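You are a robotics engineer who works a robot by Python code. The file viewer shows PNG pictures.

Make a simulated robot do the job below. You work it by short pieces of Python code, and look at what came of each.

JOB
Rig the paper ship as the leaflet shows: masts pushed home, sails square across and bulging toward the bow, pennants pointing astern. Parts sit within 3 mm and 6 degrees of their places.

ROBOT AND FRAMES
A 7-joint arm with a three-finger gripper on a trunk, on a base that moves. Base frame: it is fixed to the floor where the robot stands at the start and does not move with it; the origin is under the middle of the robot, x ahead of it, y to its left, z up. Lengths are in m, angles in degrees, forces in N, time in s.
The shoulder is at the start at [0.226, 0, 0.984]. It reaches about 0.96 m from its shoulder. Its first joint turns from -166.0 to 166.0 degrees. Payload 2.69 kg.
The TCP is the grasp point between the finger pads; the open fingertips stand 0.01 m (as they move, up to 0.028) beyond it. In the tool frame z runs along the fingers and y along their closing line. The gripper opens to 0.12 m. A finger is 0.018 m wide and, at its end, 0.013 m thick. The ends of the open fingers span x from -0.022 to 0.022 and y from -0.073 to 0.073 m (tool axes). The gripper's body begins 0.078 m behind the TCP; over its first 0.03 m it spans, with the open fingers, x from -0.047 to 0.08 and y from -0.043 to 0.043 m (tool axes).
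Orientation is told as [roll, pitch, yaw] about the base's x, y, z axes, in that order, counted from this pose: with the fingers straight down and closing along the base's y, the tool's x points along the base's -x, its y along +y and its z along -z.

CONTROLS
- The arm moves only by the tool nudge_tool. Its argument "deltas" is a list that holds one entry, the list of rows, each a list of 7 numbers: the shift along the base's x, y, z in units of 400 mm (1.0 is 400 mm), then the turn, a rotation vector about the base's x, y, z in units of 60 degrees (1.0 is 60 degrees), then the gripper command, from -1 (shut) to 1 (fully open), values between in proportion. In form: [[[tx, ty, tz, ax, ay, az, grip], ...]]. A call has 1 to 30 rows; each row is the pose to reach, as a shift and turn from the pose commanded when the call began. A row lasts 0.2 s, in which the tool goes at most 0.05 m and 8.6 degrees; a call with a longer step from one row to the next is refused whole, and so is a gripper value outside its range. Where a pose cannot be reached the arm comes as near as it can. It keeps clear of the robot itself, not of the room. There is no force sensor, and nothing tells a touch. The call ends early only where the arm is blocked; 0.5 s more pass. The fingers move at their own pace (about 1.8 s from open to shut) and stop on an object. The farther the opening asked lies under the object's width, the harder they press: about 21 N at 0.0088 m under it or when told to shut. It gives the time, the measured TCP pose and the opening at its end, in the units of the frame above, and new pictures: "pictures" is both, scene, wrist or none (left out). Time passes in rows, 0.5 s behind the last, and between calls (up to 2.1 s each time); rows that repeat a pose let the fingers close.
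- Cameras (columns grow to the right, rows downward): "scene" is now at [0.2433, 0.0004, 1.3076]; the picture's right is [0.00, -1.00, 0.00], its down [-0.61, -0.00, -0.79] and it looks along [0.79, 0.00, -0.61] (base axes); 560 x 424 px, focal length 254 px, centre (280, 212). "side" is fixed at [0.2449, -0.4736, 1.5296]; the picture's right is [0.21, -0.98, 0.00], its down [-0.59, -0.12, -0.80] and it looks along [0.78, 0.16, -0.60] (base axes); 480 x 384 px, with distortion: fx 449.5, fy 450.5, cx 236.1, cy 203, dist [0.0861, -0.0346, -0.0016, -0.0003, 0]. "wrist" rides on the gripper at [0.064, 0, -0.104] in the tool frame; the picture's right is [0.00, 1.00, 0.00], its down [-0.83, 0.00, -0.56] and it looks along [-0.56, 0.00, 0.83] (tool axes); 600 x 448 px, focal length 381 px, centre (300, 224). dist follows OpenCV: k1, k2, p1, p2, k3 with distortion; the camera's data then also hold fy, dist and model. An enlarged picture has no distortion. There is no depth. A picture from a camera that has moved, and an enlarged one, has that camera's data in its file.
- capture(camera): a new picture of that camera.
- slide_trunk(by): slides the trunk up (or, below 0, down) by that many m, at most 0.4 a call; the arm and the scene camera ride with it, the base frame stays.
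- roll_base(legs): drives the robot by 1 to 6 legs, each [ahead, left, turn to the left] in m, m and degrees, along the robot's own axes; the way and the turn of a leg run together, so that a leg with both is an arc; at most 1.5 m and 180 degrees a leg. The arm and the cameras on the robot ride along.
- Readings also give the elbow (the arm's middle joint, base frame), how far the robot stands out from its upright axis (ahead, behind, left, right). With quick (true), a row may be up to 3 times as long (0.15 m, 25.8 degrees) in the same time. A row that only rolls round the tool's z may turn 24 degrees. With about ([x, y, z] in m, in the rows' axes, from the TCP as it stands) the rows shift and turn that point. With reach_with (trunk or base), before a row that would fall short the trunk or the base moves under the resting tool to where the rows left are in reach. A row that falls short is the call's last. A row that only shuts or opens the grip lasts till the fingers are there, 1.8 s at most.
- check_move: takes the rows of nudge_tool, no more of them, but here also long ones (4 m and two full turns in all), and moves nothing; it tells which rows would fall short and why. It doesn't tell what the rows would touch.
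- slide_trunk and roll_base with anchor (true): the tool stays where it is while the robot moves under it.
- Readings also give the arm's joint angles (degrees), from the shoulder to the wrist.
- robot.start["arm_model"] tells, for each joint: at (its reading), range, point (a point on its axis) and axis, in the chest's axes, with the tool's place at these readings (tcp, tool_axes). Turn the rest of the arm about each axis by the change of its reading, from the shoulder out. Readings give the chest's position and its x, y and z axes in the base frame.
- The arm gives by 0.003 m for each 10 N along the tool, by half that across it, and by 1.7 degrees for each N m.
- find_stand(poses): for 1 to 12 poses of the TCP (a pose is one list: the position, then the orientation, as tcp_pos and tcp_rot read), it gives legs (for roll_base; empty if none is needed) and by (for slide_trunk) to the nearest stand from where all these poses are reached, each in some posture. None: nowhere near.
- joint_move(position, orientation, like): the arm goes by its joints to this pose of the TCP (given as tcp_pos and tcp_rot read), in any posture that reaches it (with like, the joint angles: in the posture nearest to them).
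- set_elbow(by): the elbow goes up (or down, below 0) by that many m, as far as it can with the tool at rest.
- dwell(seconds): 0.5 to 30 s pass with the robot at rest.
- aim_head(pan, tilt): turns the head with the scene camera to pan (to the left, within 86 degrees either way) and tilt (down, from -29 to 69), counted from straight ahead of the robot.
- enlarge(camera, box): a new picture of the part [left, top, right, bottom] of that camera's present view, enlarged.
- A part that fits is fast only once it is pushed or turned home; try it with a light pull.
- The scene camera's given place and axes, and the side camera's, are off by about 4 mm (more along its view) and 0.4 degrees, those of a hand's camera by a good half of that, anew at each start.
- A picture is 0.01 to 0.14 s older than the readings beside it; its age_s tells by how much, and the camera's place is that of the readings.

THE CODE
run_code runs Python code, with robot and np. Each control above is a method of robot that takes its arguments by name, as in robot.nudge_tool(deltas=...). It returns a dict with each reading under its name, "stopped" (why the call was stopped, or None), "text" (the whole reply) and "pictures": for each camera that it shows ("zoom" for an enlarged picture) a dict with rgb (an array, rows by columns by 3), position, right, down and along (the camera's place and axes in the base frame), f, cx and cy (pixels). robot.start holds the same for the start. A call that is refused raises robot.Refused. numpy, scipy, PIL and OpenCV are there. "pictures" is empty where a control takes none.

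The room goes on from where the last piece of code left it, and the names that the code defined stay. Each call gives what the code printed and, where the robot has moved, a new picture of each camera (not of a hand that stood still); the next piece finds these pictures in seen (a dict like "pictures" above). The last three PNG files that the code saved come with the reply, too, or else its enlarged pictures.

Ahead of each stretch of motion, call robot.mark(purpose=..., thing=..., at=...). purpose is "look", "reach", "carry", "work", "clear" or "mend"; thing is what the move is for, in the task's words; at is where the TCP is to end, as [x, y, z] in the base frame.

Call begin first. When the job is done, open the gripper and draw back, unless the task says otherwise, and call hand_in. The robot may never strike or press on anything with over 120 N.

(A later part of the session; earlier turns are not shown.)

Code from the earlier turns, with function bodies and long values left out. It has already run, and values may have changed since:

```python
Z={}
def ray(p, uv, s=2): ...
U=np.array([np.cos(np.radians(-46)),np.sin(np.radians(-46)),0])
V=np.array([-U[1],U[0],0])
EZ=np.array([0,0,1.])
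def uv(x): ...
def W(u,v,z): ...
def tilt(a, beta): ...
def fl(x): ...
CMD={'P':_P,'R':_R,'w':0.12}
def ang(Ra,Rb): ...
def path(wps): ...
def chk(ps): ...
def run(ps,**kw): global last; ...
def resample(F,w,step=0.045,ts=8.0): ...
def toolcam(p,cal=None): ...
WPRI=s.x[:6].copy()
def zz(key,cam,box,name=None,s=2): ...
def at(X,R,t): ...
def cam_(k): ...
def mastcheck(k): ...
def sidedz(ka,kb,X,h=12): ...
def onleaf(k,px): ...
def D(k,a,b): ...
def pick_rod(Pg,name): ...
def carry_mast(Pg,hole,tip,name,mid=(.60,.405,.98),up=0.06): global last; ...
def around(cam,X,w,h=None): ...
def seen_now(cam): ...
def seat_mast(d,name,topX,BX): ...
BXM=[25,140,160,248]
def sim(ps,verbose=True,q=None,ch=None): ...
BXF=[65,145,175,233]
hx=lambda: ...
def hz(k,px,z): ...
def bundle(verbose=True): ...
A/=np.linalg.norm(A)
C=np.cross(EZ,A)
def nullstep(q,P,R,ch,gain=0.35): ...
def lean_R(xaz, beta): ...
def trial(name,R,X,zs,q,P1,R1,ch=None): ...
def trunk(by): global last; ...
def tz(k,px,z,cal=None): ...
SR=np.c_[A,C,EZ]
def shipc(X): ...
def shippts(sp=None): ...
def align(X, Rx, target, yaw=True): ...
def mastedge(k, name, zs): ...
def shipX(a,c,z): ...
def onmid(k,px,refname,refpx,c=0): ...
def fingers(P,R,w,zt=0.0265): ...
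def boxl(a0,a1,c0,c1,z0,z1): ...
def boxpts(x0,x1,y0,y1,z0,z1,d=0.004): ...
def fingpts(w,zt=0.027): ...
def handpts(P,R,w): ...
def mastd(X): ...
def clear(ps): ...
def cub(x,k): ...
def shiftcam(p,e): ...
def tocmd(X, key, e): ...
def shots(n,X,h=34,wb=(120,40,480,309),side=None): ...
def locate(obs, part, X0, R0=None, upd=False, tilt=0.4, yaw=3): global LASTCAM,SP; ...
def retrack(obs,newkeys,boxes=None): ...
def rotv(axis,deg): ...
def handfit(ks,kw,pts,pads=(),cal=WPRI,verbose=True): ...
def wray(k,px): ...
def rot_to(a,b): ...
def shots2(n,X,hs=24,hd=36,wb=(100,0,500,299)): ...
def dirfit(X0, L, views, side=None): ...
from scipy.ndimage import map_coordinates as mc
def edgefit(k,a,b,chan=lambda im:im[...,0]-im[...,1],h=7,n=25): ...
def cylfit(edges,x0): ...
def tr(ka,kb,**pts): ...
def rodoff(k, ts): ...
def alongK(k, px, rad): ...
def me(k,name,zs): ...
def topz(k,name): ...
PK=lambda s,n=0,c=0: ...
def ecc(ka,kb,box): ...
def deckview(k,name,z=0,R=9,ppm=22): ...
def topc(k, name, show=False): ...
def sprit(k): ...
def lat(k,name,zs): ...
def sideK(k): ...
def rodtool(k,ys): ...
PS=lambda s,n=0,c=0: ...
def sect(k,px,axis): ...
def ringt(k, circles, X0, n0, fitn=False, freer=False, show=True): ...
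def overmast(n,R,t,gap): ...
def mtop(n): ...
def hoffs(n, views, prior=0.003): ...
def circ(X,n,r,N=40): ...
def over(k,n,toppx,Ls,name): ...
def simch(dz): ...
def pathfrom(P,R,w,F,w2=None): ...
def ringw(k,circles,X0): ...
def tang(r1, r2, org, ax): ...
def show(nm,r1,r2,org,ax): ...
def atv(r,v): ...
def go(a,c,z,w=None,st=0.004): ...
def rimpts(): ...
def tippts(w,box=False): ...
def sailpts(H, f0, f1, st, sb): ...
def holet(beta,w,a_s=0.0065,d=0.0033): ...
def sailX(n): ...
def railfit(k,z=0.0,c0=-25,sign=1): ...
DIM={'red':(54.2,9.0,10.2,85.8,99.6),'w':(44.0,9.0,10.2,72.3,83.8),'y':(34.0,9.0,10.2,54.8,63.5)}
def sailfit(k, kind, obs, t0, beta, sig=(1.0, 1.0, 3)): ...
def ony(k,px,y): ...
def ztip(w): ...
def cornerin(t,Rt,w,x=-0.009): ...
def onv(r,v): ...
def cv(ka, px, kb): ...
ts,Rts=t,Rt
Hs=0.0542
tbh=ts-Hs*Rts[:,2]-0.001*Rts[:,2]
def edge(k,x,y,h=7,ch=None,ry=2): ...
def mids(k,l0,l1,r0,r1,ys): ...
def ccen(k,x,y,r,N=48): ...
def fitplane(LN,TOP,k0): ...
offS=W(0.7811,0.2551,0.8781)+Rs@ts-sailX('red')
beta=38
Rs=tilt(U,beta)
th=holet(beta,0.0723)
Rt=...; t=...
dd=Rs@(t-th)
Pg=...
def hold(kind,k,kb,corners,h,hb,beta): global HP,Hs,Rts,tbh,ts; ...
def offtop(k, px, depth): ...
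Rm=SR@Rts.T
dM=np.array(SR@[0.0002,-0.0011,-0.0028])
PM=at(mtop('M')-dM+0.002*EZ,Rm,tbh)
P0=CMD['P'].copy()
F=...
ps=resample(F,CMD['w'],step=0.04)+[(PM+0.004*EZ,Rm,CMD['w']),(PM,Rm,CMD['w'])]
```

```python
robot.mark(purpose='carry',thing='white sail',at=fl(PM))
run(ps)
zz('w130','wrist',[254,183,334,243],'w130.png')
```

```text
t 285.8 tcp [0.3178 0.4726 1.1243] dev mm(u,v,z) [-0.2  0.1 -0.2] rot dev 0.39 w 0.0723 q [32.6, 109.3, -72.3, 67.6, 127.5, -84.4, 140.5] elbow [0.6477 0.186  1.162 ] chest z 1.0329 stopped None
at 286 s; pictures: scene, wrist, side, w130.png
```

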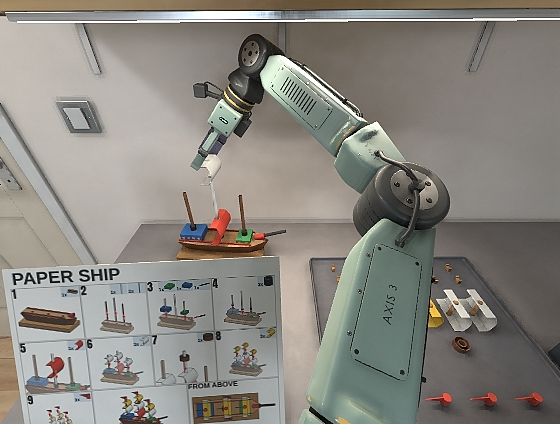

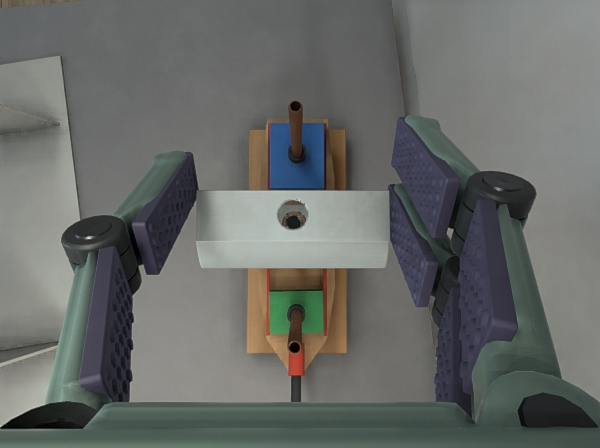

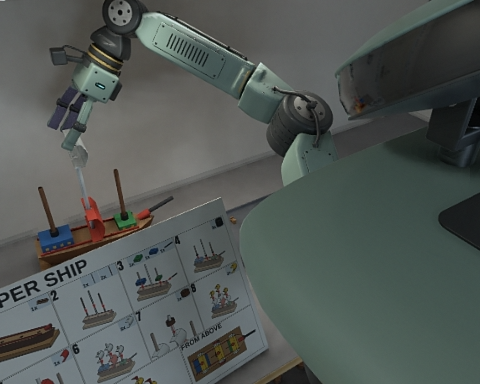

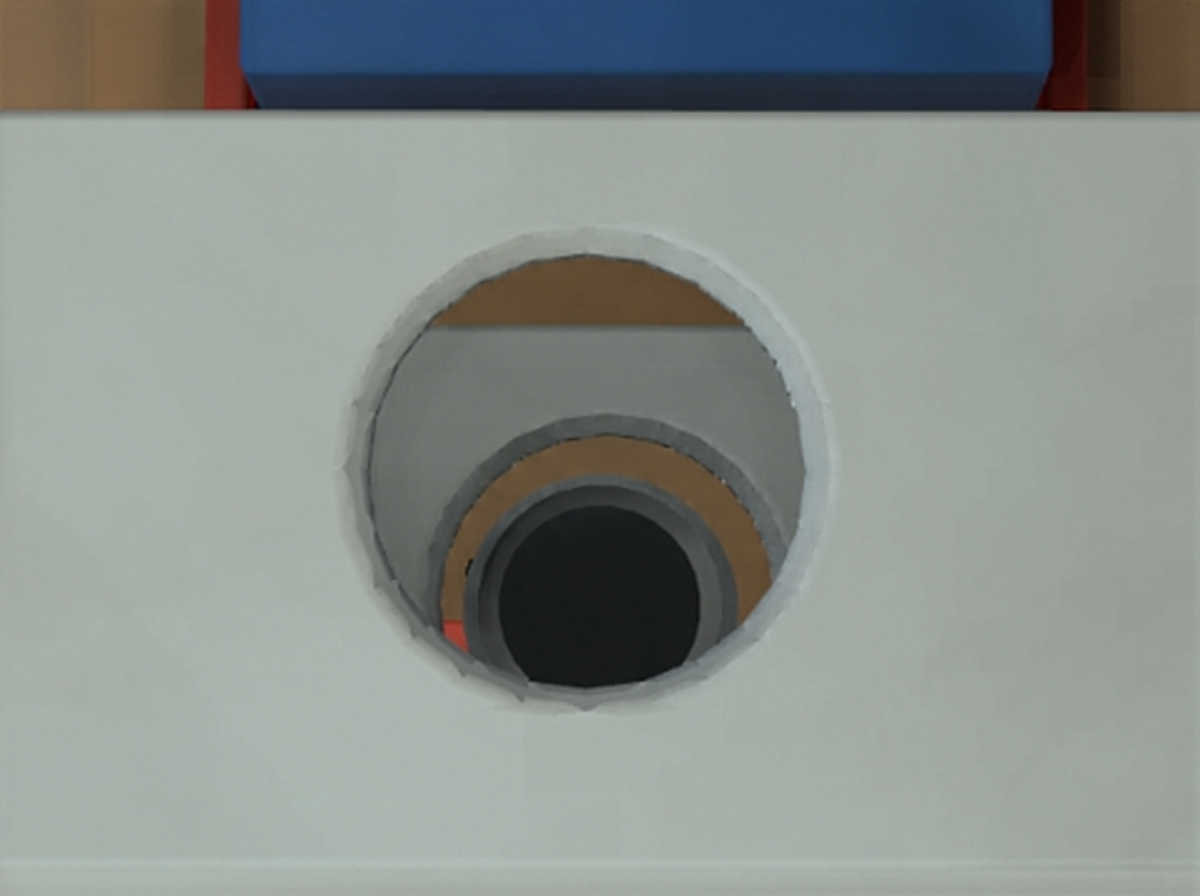

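```python
offtop('w130',(599,606),47)
P0=CMD['P'].copy()
run(path([(P0+(-0.3*C-4*EZ)/1000,None,None),(P0+(-0.5*C-53*EZ)/1000,None,None,0.007)]))
zz('w131','wrist',[254,183,334,243],'w131.png')
```

```text
hand off (a,c) [0.03 0.33]
t 287.9 tcp [0.3168 0.4721 1.0714] dev mm(u,v,z) [-1.2  0.1 -0.1] rot dev 0.37 w 0.0723 q [35.0, 104.4, -73.6, 74.5, 124.2, -80.0, 141.3] elbow [0.6655 0.1883 1.1337] chest z 1.0329 stopped None
at 288 s; pictures: scene, wrist, side, w131.png
```

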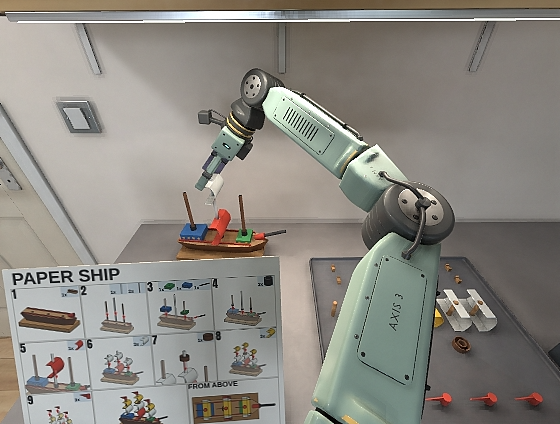

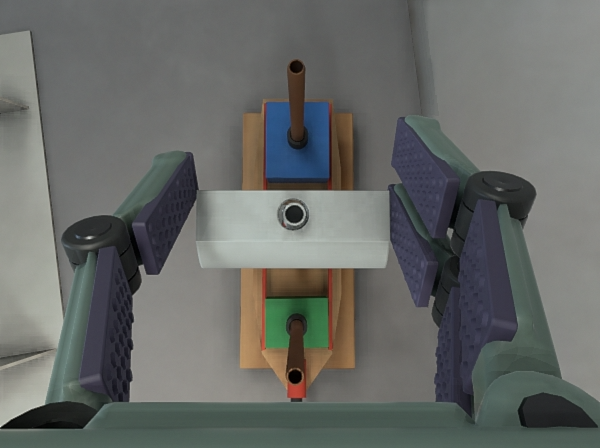

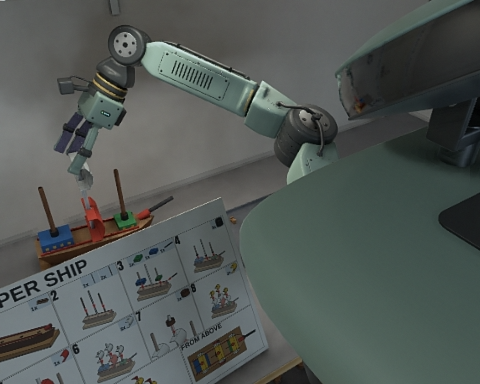

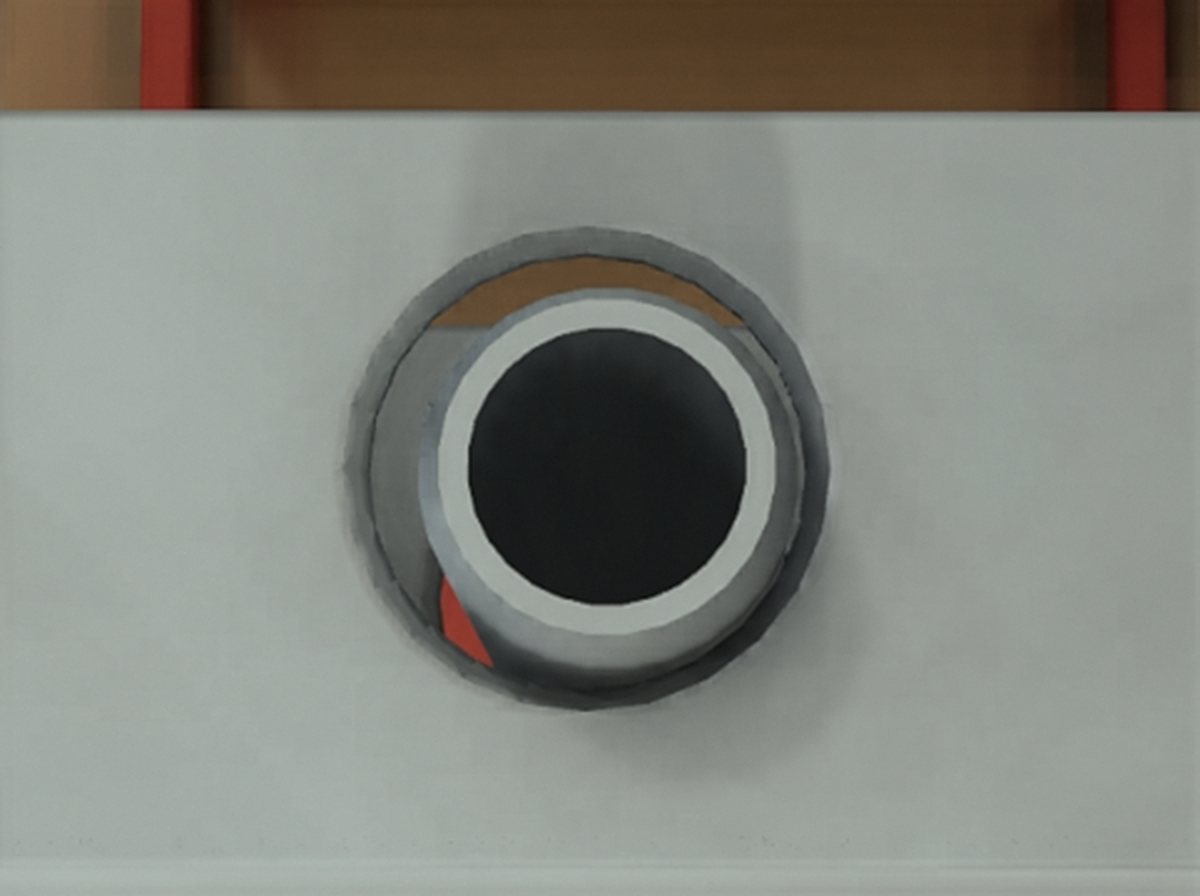

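```python
e=offtop('w131',(608,466),-6)
def onc(k,px,c):
    o,d=ray(cam_(k),px);return np.round(shipc(o+d*((c/1000-shipc(o)[1])/(d@C)))*1000,1)
print(onc('d128',(446,569),-43.3),onc('d128',(507,558),-43.3),onc('d128',(393,415),42.5),onc('d128',(455,403),42.5))
h=shipc(CMD['P']+dM+CMD['R']@ts)[2]*1000;print('h',h)
P0=CMD['P'].copy();Pn=P0+(0.2*A+0.6*C-(h-116)*EZ)/1000
robot.mark(purpose='carry',thing='white sail',at=fl(Pn))
run(path([(P0+(0.3*A+0.5*C-5*EZ)/1000,None,None),(Pn,None,None,0.011)]))
zz('d132','side',[45,160,135,232],'d132.png')
```

```text
hand off (a,c) [-0.55 -0.57]
[ -8.7 -43.3  70.8] [  8.9 -43.3  68.7] [-7.1 42.5 70.8] [12.  42.5 69.3]
h 188.21327584895164
t 289.9 tcp [0.3174 0.4725 0.9979] dev mm(u,v,z) [-0.8 -0.1 -1.4] rot dev 0.25 w 0.0723 q [37.6, 99.5, -78.2, 80.8, 121.5, -73.5, 140.3] elbow [0.6885 0.188  1.0989] chest z 1.0316 stopped None
at 290 s; pictures: scene, wrist, side, d132.png
```

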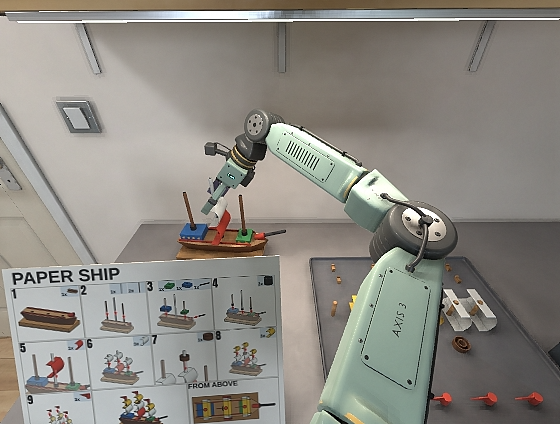

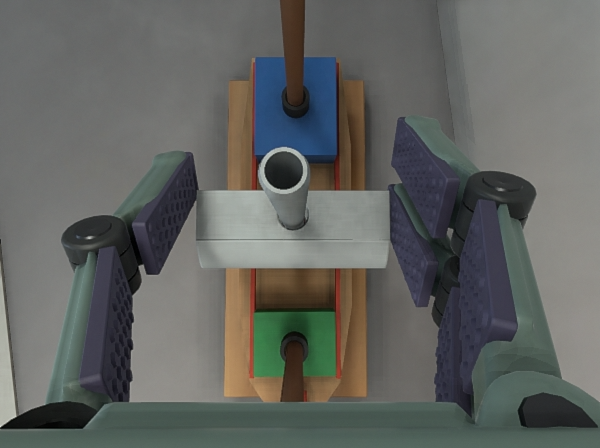

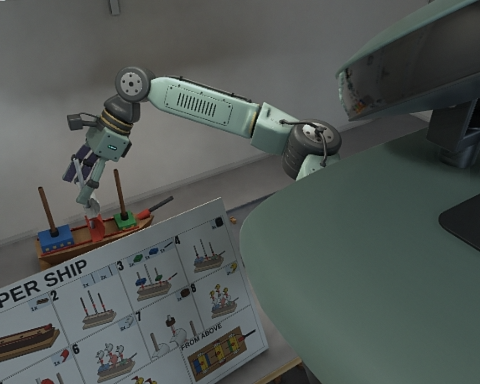

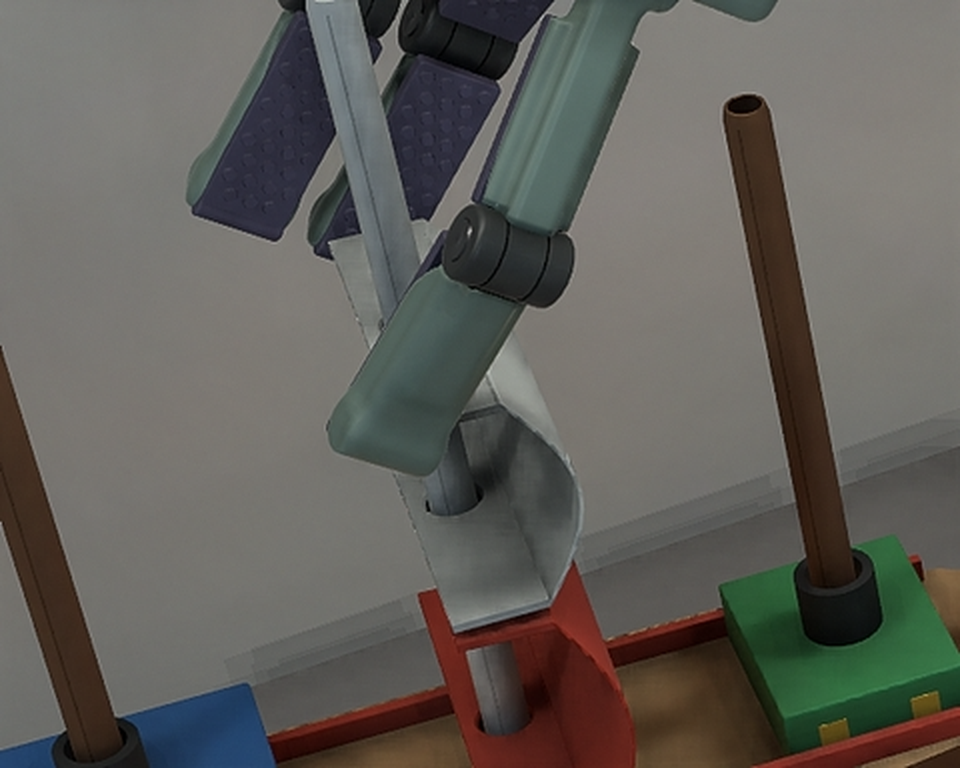

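```python
robot.mark(purpose='clear',thing='white sail',at=fl(CMD['P']+0.06*EZ))
go(0,0,0,w=0.082)
zz('w133','wrist',[150,110,450,334],'w133.png')
def tosail(name,beta_,wopen,first):
    global beta,Rs,th,Pg
    beta=beta_;Rs=tilt(U,beta);th=holet(beta,DIM[name[0]][3]/1000)
    Pg=at(sailX(name)+offS-0.0004*U,Rs,th)+0.0005*EZ;u=uv(Pg)[0]
    F=[(CMD['P'],CMD['R'])]+first+[(W(u-0.02,0.28,0.945),Rs),(Pg+0.03*EZ,Rs)]
    ps=resample(F,wopen);w0=CMD['w'];ps=[(p[0],p[1],max(w0,wopen) if i<5 else wopen) for i,p in enumerate(ps)]+[(Pg+z*EZ,Rs,wopen) for z in (0.012,0.004,0)]
    sim(ps);clear(ps);chk(ps);return ps
P0,R0_=CMD['P'].copy(),CMD['R'].copy()
ps=tosail('w2',33,0.082,[(P0+0.04*EZ+0.004*A,R0_),(P0+0.07*EZ+0.06*A,R0_),(W(0.54,0.42,1.045),R0_)])
```

```text
t 290.5 tcp [0.3176 0.4728 0.9983] dev mm(u,v,z) [-0.7  0.2 -1. ] rot dev 0.25 w 0.0821 q [37.5, 99.5, -78.2, 80.7, 121.6, -73.5, 140.2] elbow [0.6885 0.188  1.0989] chest z 1.0316 stopped None
sim: n 19 q [  88.   92.  -88.   67.  123. -104.   74.] elbow [ 0.8547 -0.0666  1.0471] min elbow z 1.046 leaf 0.166 err 0.0000 wrist top 1.251 margin 5
hand: leaflet 0.168 masts mm {'A': np.float64(66.1), 'M': np.float64(35.1), 'F': np.float64(40.2)} lowest z 0.8358
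every row is in reach
at 291 s; pictures: scene, wrist, side, w133.png
```

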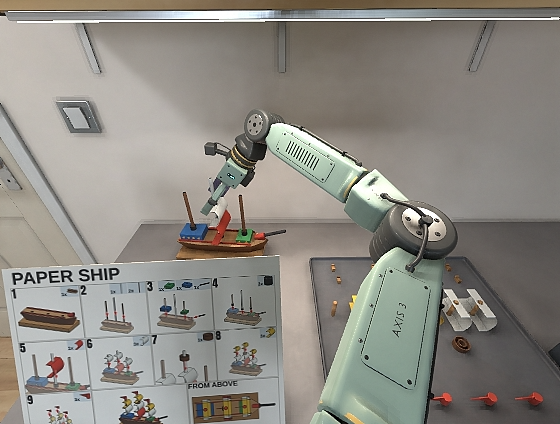

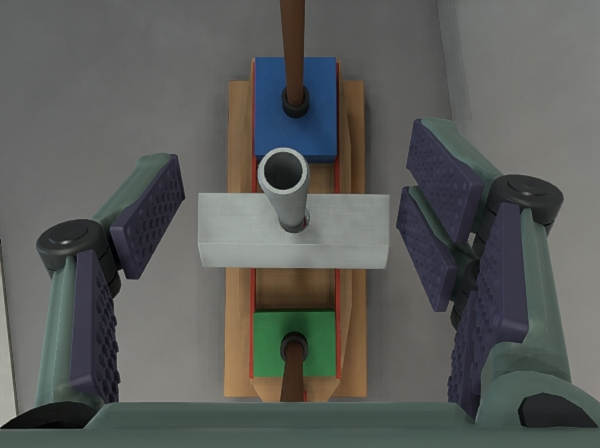

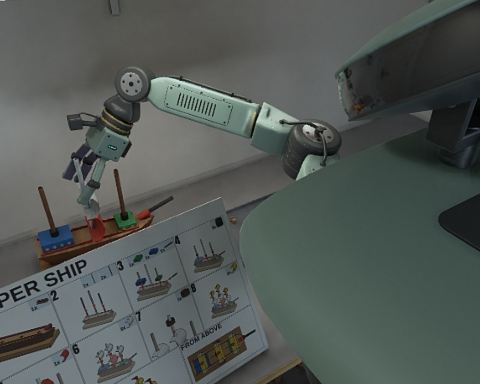

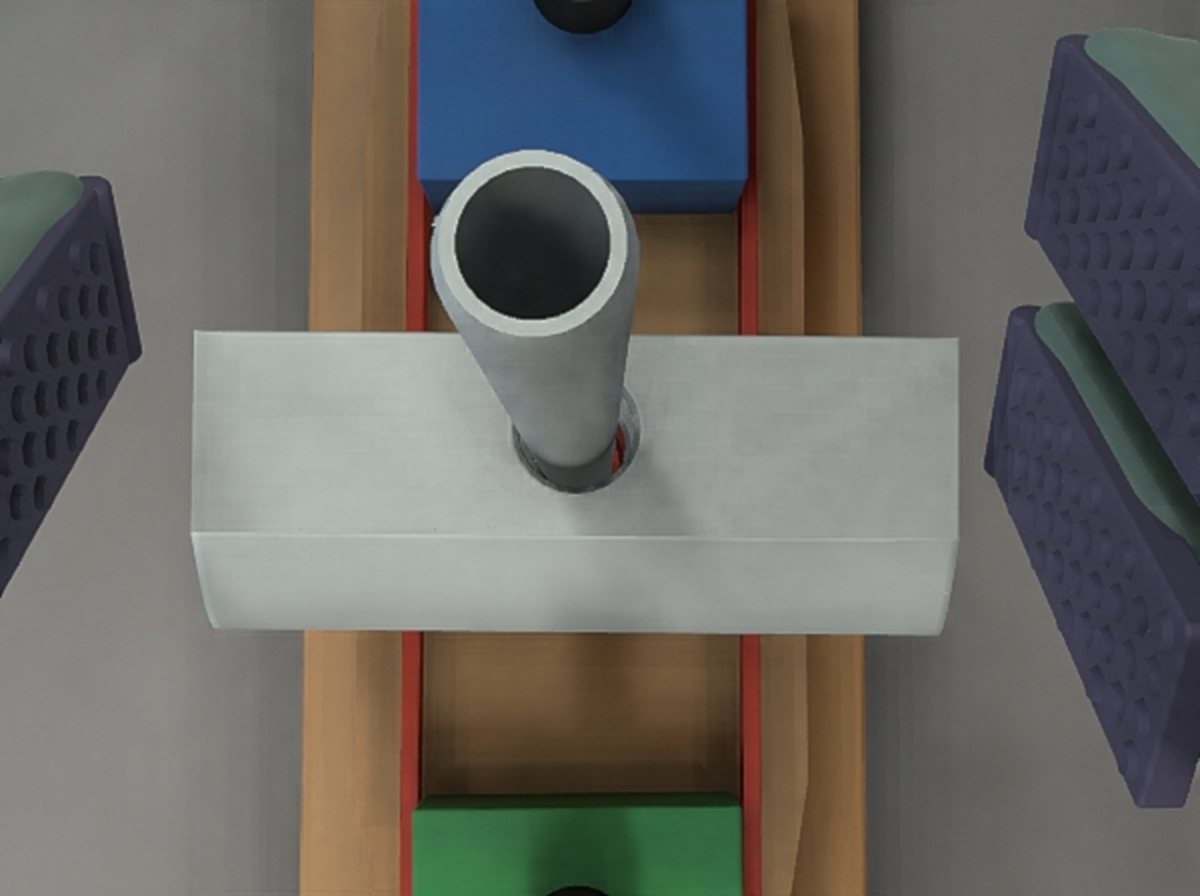

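```python
robot.mark(purpose='reach',thing='white sail',at=fl(Pg))
run(ps)
zz('w134','wrist',[120,90,480,359],'w134.png')
zz('d134','side',list(BXM),'d134.png');print([topc('d134',n) for n in 'AMF'])
```

```text
t 294.7 tcp [0.89   0.2547 0.8696] dev mm(u,v,z) [ 0.2 -0.8 -0.8] rot dev 0.36 w 0.0821 q [88.3, 91.7, -86.9, 67.0, 121.8, -104.2, 74.0] elbow [ 0.8562 -0.0689  1.0446] chest z 1.0316 stopped None
[(-0.63, 0.02), (-0.64, -0.22), (-0.45, 0.42)]
at 295 s; pictures: scene, wrist, side, w134.png, d134.png
```

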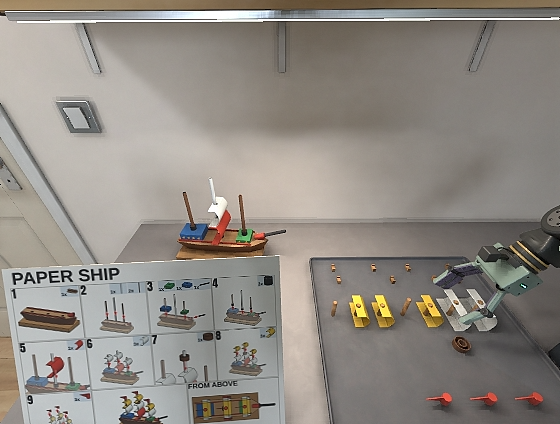

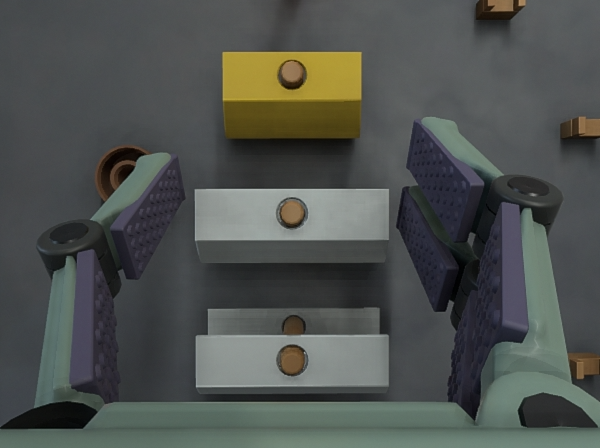

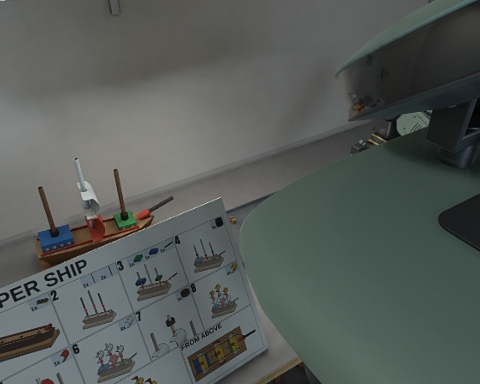

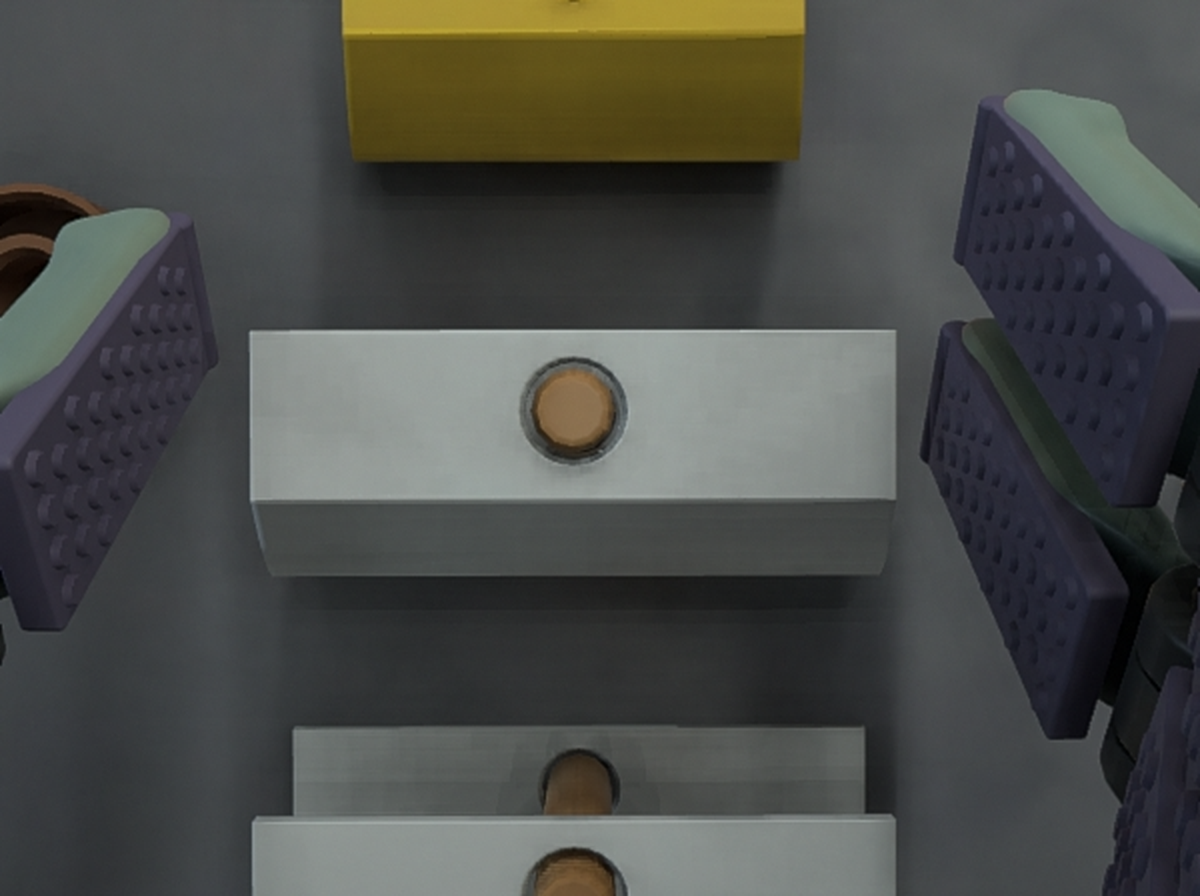

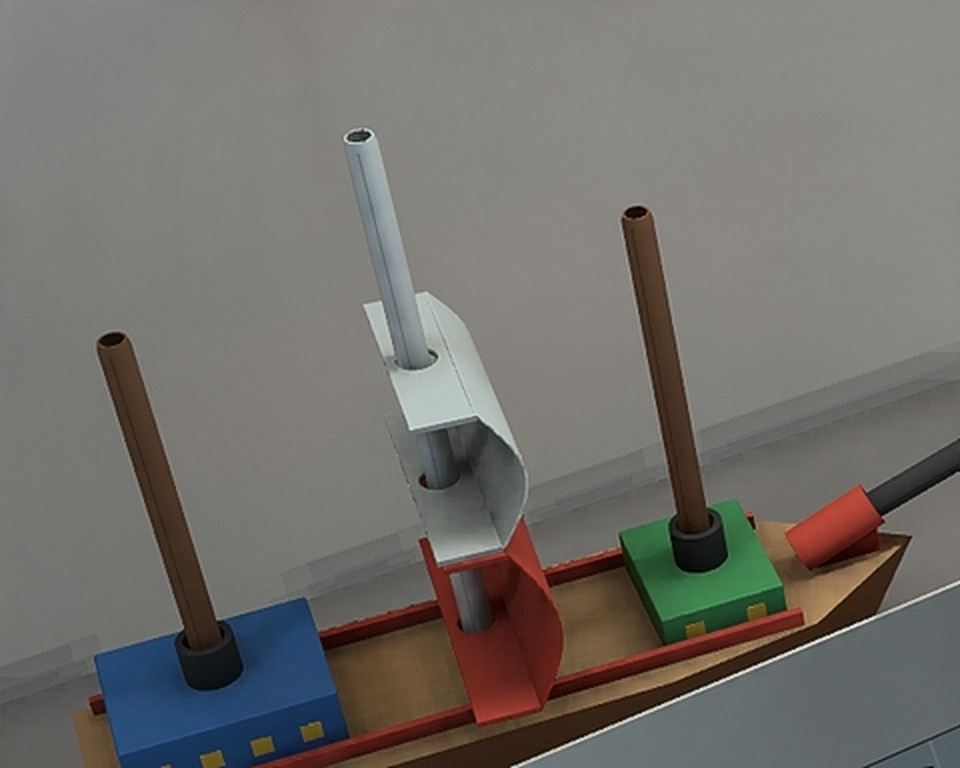

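```python
def pick(kind,k,corners,h,n,thing,wb):
    global Pg
    o=dict(zip(('tFL','tRL','tFF','tRF'),corners));o['h']=h
    t,Rt=sailfit(k,kind,o,th,beta,sig=(0.4,0.4,2));w=DIM[kind][3]/1000
    dd=Rs@(t-th);print(cornerin(t,Rt,w),np.round(np.array([dd@U,dd@V,dd[2]])*1000,1))
    if np.linalg.norm(dd)>0.003:return
    Pg=CMD['P']+dd*0.8
    run(path(([(Pg,Rs,None)] if np.linalg.norm(dd)>0.0007 else [])+[(Pg,Rs,w-0.0023)]))
    P1=Pg+(DIM[kind][0]/1000+0.012)*EZ;robot.mark(purpose='carry',thing=thing,at=fl(P1))
    run(path([(Pg+0.008*EZ,Rs,None),(P1,Rs,None,0.016)]))
    zz('w%d'%n,'wrist',[120,90,480,359],'w%d.png'%n);zz('w%db'%n,'wrist',wb,'w%db.png'%n)
WB=[254,183,334,243]
pick('w','w134',[(250,331),(895,330),(250,500),(896,498)],(573,410),135,'white sail',WB)
```

```text
hole in tool mm [-11.68  -0.73  15.8 ] roll,pitch,yaw [-0.08 -0.12  0.13] res 1.7
[-5.7  0.7 -3.8] [-0.8 -0.4  0.5]
t 295.4 tcp [0.8886 0.2549 0.8713] dev mm(u,v,z) [-0.6 -0.2  0.5] rot dev 0.36 w 0.0721 q [88.4, 91.8, -86.8, 67.2, 121.9, -104.2, 74.2] elbow [ 0.8541 -0.0695  1.0449] chest z 1.0317 stopped None
t 296.6 tcp [0.8889 0.2553 0.9272] dev mm(u,v,z) [-0.3  0.1  0.4] rot dev 0.45 w 0.0721 q [87.6, 96.3, -84.3, 65.5, 125.4, -108.0, 76.0] elbow [ 0.852  -0.0641  1.0717] chest z 1.0305 stopped None
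at 297 s; pictures: scene, wrist, side, w135.png, w135b.png
```

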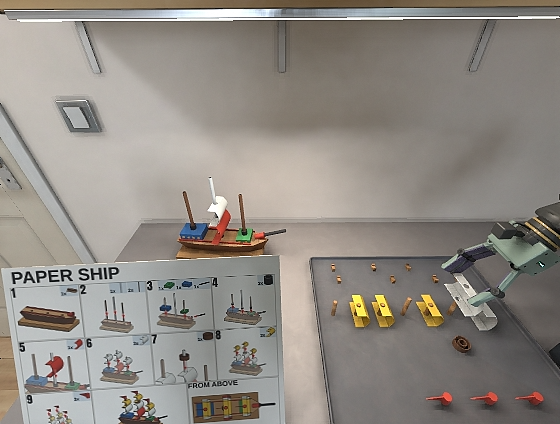

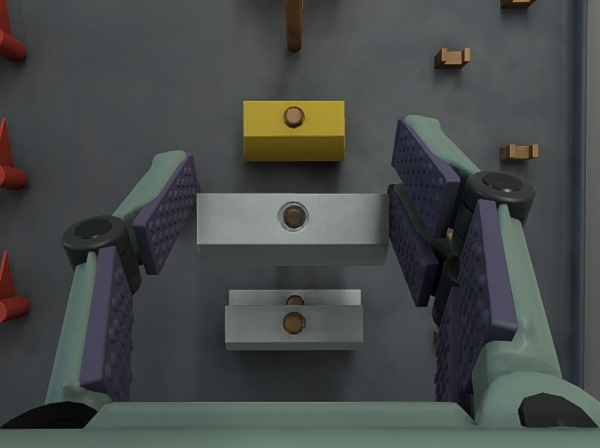

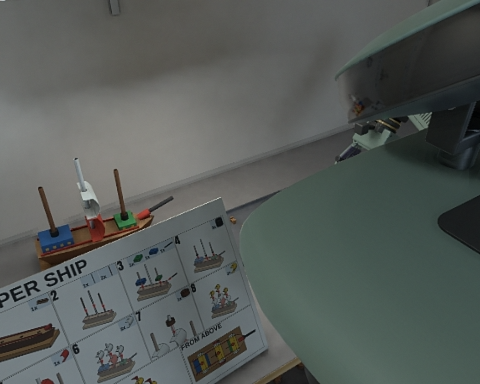

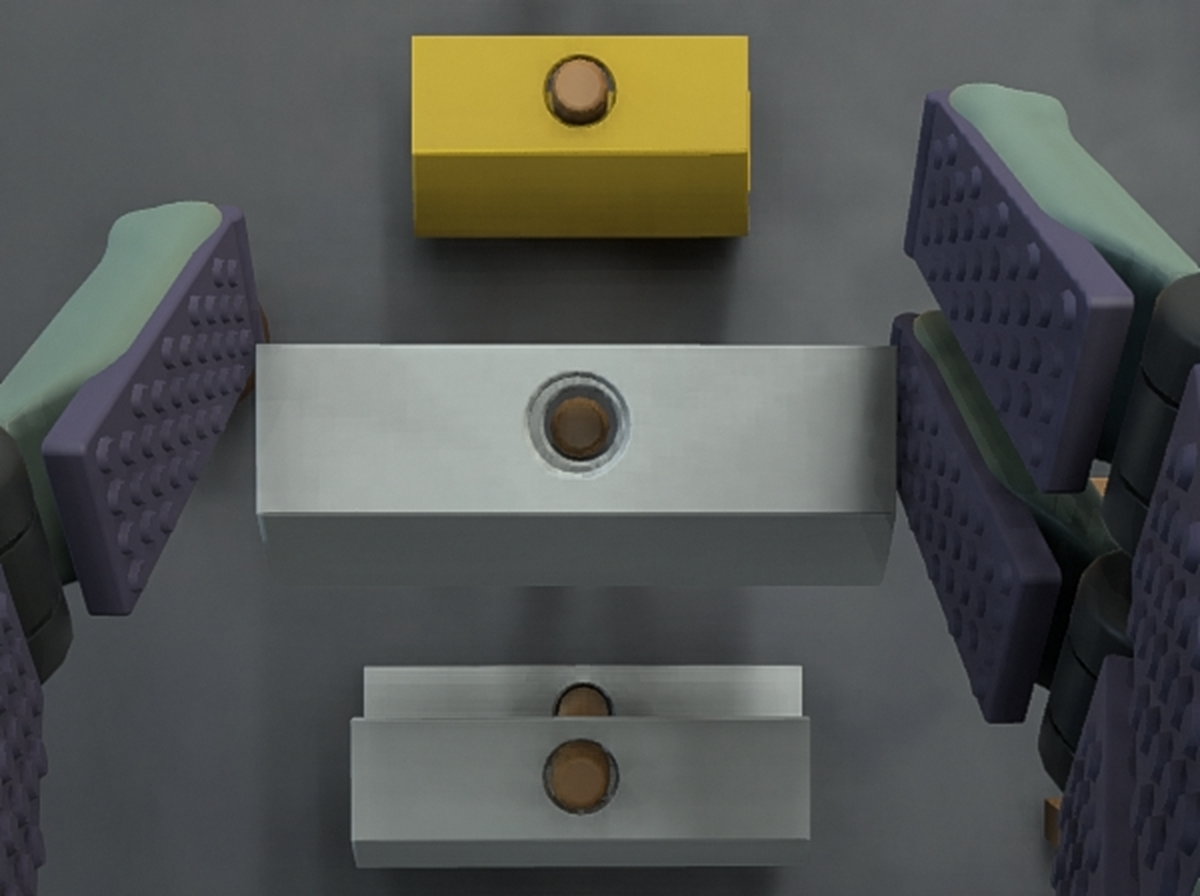

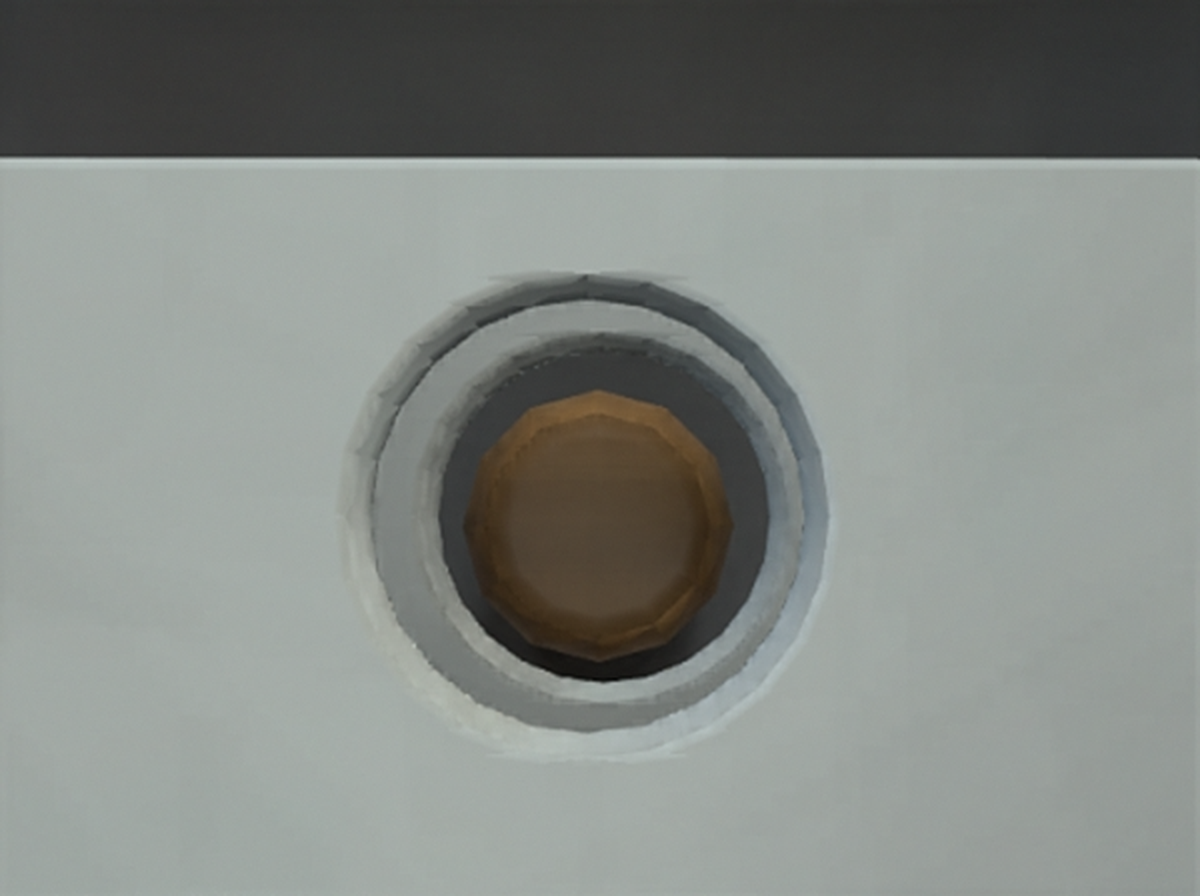

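```python
hold('w','w135','w135b',[(257,345),(895,346),(257,512),(896,512)],(587,515),(604,516),beta)
def carry(n,d,mid,thing,k,gap=0.002,wb=None):
    global Rm,PM,dcur
    Rm=SR@Rts.T;dcur=np.array(SR@np.array(d)/1000);PM=at(mtop(n)-dcur+gap*EZ,Rm,tbh);P0,R0_=CMD['P'].copy(),CMD['R'].copy()
    F=[(P0,R0_),(P0+0.025*EZ+0.01*V-0.01*U,R0_)]+[(m(PM),Rm) for m in mid]+[(PM+0.009*EZ,Rm)]
    ps=resample(F,CMD['w'],step=0.042)+[(PM+0.004*EZ,Rm,CMD['w']),(PM,Rm,CMD['w'])];sim(ps);clear(ps)
    print([(np.round(shipc(p[0]+p[1]@tbh)*1000)).astype(int).tolist() for p in ps]);return ps
ps=carry('F',(0.3,-0.9,-2.2),[lambda P:W(0.64,0.38,1.04),lambda P:P+0.1*A+0.008*EZ-0.005*C,lambda P:P+0.03*A+0.011*EZ],'white sail','w136')
robot.mark(purpose='carry',thing='white sail',at=fl(PM))
run(ps)
zz('w136','wrist',WB,'w136.png')
```

```text
hole in tool mm [-13.85  -0.33  16.24] roll,pitch,yaw [-0.2   0.18 -0.04] res 1.7
sim: n 16 q [ 41. 110. -77.  74. 129. -84. 135.] elbow [0.692  0.1609 1.1589] min elbow z 1.092 leaf 0.189 err 0.0000 wrist top 1.287 margin 7
hand: leaflet 0.178 masts mm {'A': np.float64(129.0), 'M': np.float64(48.1), 'F': np.float64(48.1)} lowest z 0.9213
[[569, -146, 29], [532, -132, 42], [495, -118, 56], [458, -105, 69], [420, -91, 82], [383, -78, 95], [346, -64, 108], [308, -51, 120], [270, -38, 131], [232, -25, 142], [194, -11, 154], [155, -2, 161], [113, 1, 163], [71, 1, 161], [71, 1, 156], [71, 1, 152]]
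t 300.4 tcp [0.3858 0.4673 1.0782] dev mm(u,v,z) [-1.2  1.1 -0.6] rot dev 0.31 w 0.0721 q [40.7, 107.4, -74.2, 74.0, 126.1, -85.8, 137.0] elbow [0.6951 0.1663 1.1496] chest z 1.034 stopped None
at 300 s; pictures: scene, wrist, side, w136.png
```

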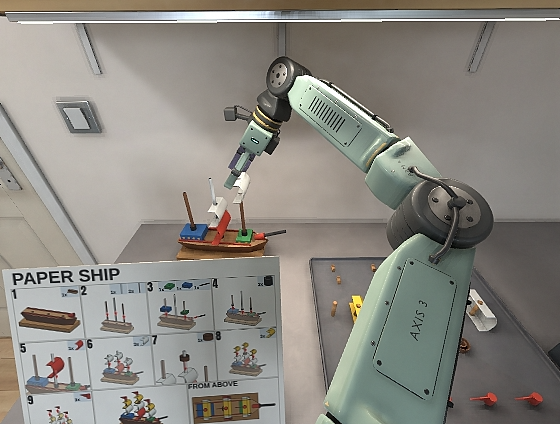

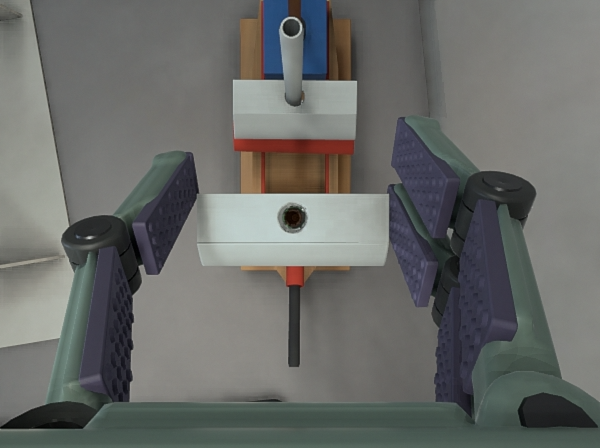

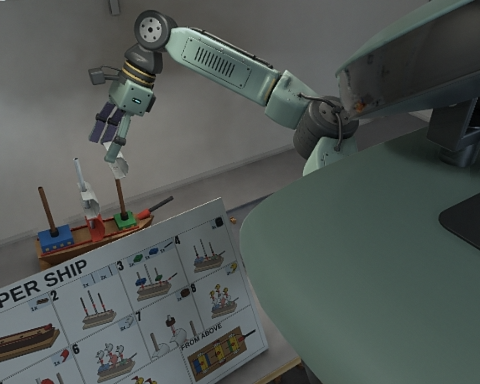

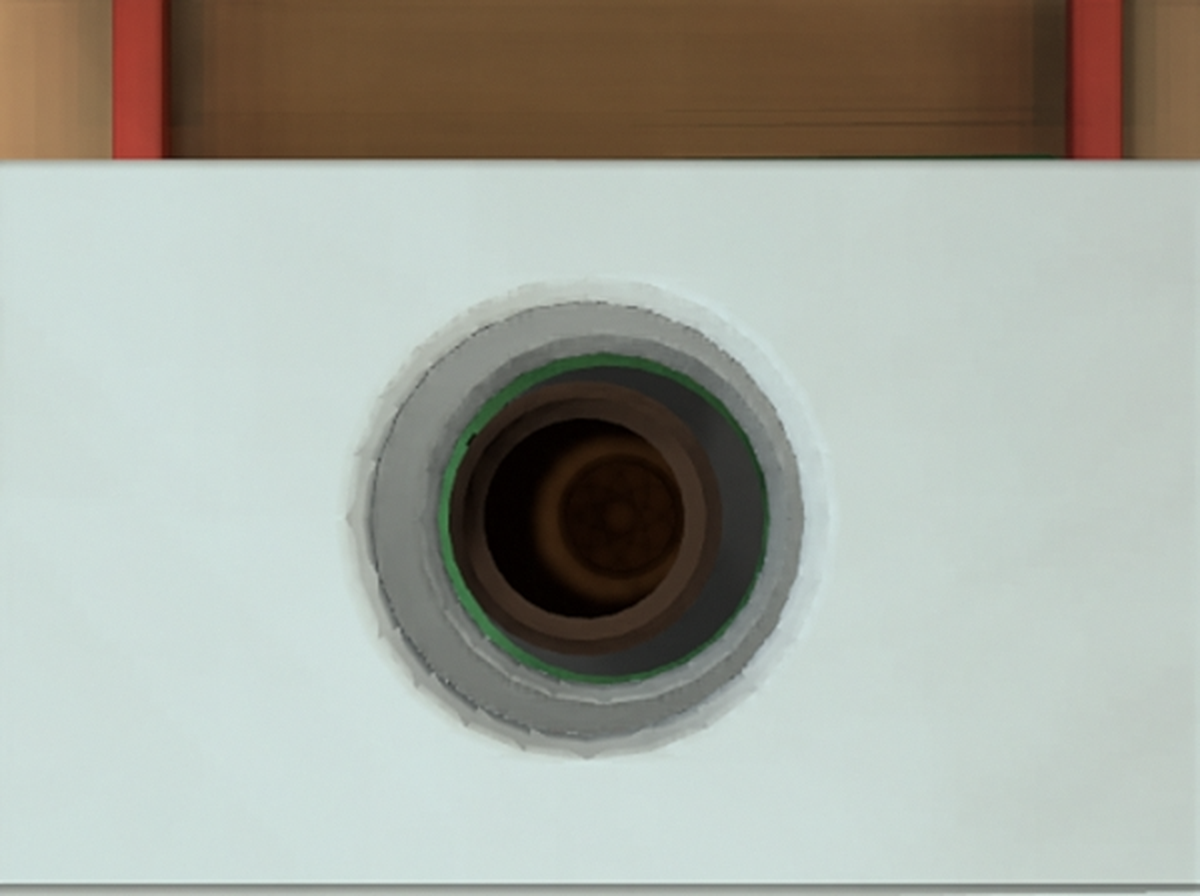

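```python
P0=CMD['P'].copy()
run(path([(P0+(-0.5*C-1.5*EZ)/1000,None,None),(P0+(-0.5*C-5*EZ)/1000,None,None,0.004)]))
zz('w137','wrist',WB,'w137.png')
def auto(k,guess,depth,r0=None):
    r=r0 or 100*187/(143+depth)*Z[k]['f']/2857
    best=None
    im=Z[k]['rgb'].astype('f4').mean(2);t_=np.linspace(0,2*np.pi,40,endpoint=False)
    for dx in range(-40,41,2):
        for dy in range(-40,41,2):
            for rr in (r-3,r,r+3):
                x,y=guess[0]+dx,guess[1]+dy;g=lambda q:mc(im,[(y+q*np.sin(t_))/2-.5,(x+q*np.cos(t_))/2-.5],order=1)
                v=np.sort(g(rr+4)-g(rr-4))[8:].mean()
                if best is None or v>best[0]:best=(v,x,y,rr)
    c0,ax=ccen(k,*best[1:]);print(np.round(c0,1),np.round(ax,1));return offtop(k,c0,depth)
e=auto('w137',(604,517),42)
```

```text
t 301.1 tcp [0.3857 0.4653 1.0736] dev mm(u,v,z) [-1.2 -0.4 -0.2] rot dev 0.31 w 0.0721 q [41.1, 106.9, -74.4, 74.9, 125.8, -85.3, 137.2] elbow [0.6952 0.1643 1.147 ] chest z 1.034 stopped None
[619.3 514. ] [206.2 206.5]
hand off (a,c) [ 0.06 -0.52]
at 301 s; pictures: scene, wrist, side, w137.png
```

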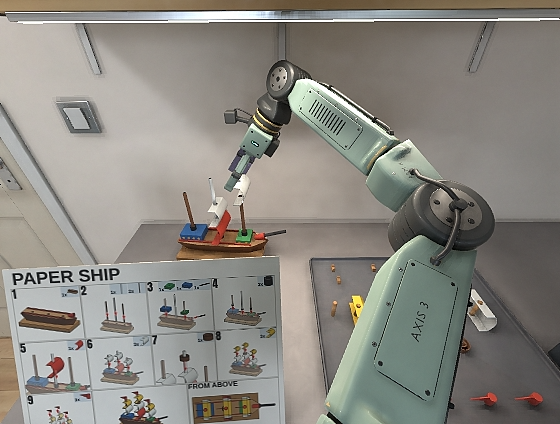

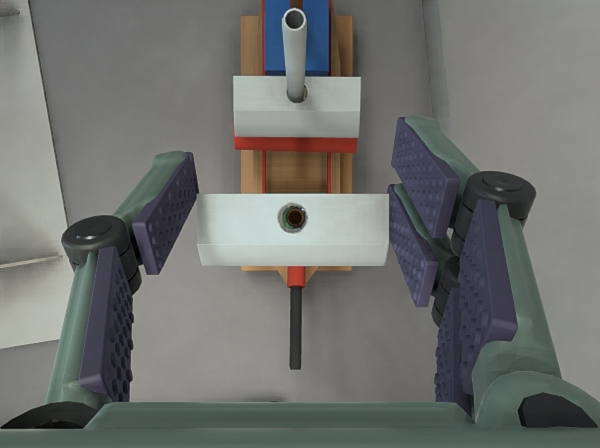

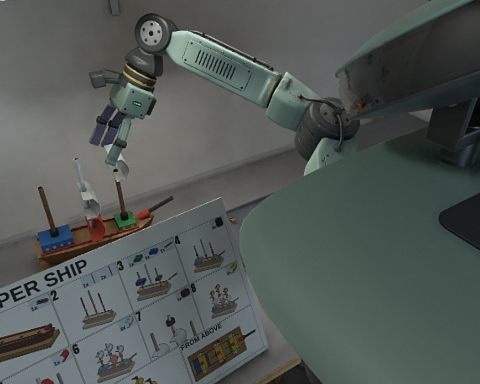

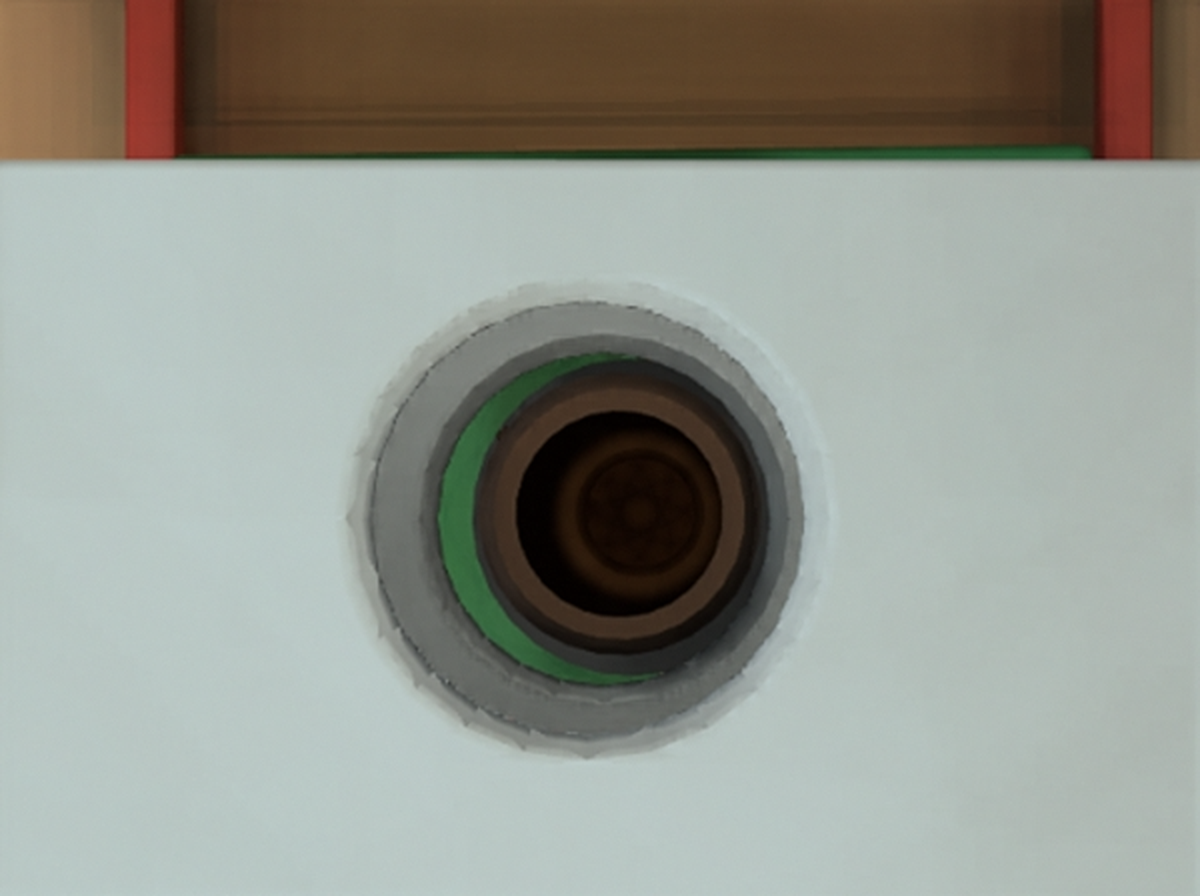

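```python
P0=CMD['P'].copy()
run(path([(P0+(0.25*C-3*EZ)/1000,None,None),(P0+(0.25*C-48*EZ)/1000,None,None,0.006)]))
zz('w138','wrist',WB,'w138.png');e=auto('w138',(585,515),-6)
zz('d138','side',list(BXF));print(me('d138','F',[0.035,0.045,0.06]))
```

```text
t 303.2 tcp [0.3874 0.4662 1.0253] dev mm(u,v,z) [ 0.5  0.3 -0.5] rot dev 0.31 w 0.0721 q [42.6, 102.6, -76.1, 79.5, 122.5, -81.7, 137.3] elbow [0.7079 0.1683 1.1183] chest z 1.034 stopped None
[545.3 495.1] [277.2 277.6]
hand off (a,c) [0.48 0.93]
 -0.21  -0.26  -0.30
at 303 s; pictures: scene, wrist, side, w138.png
```

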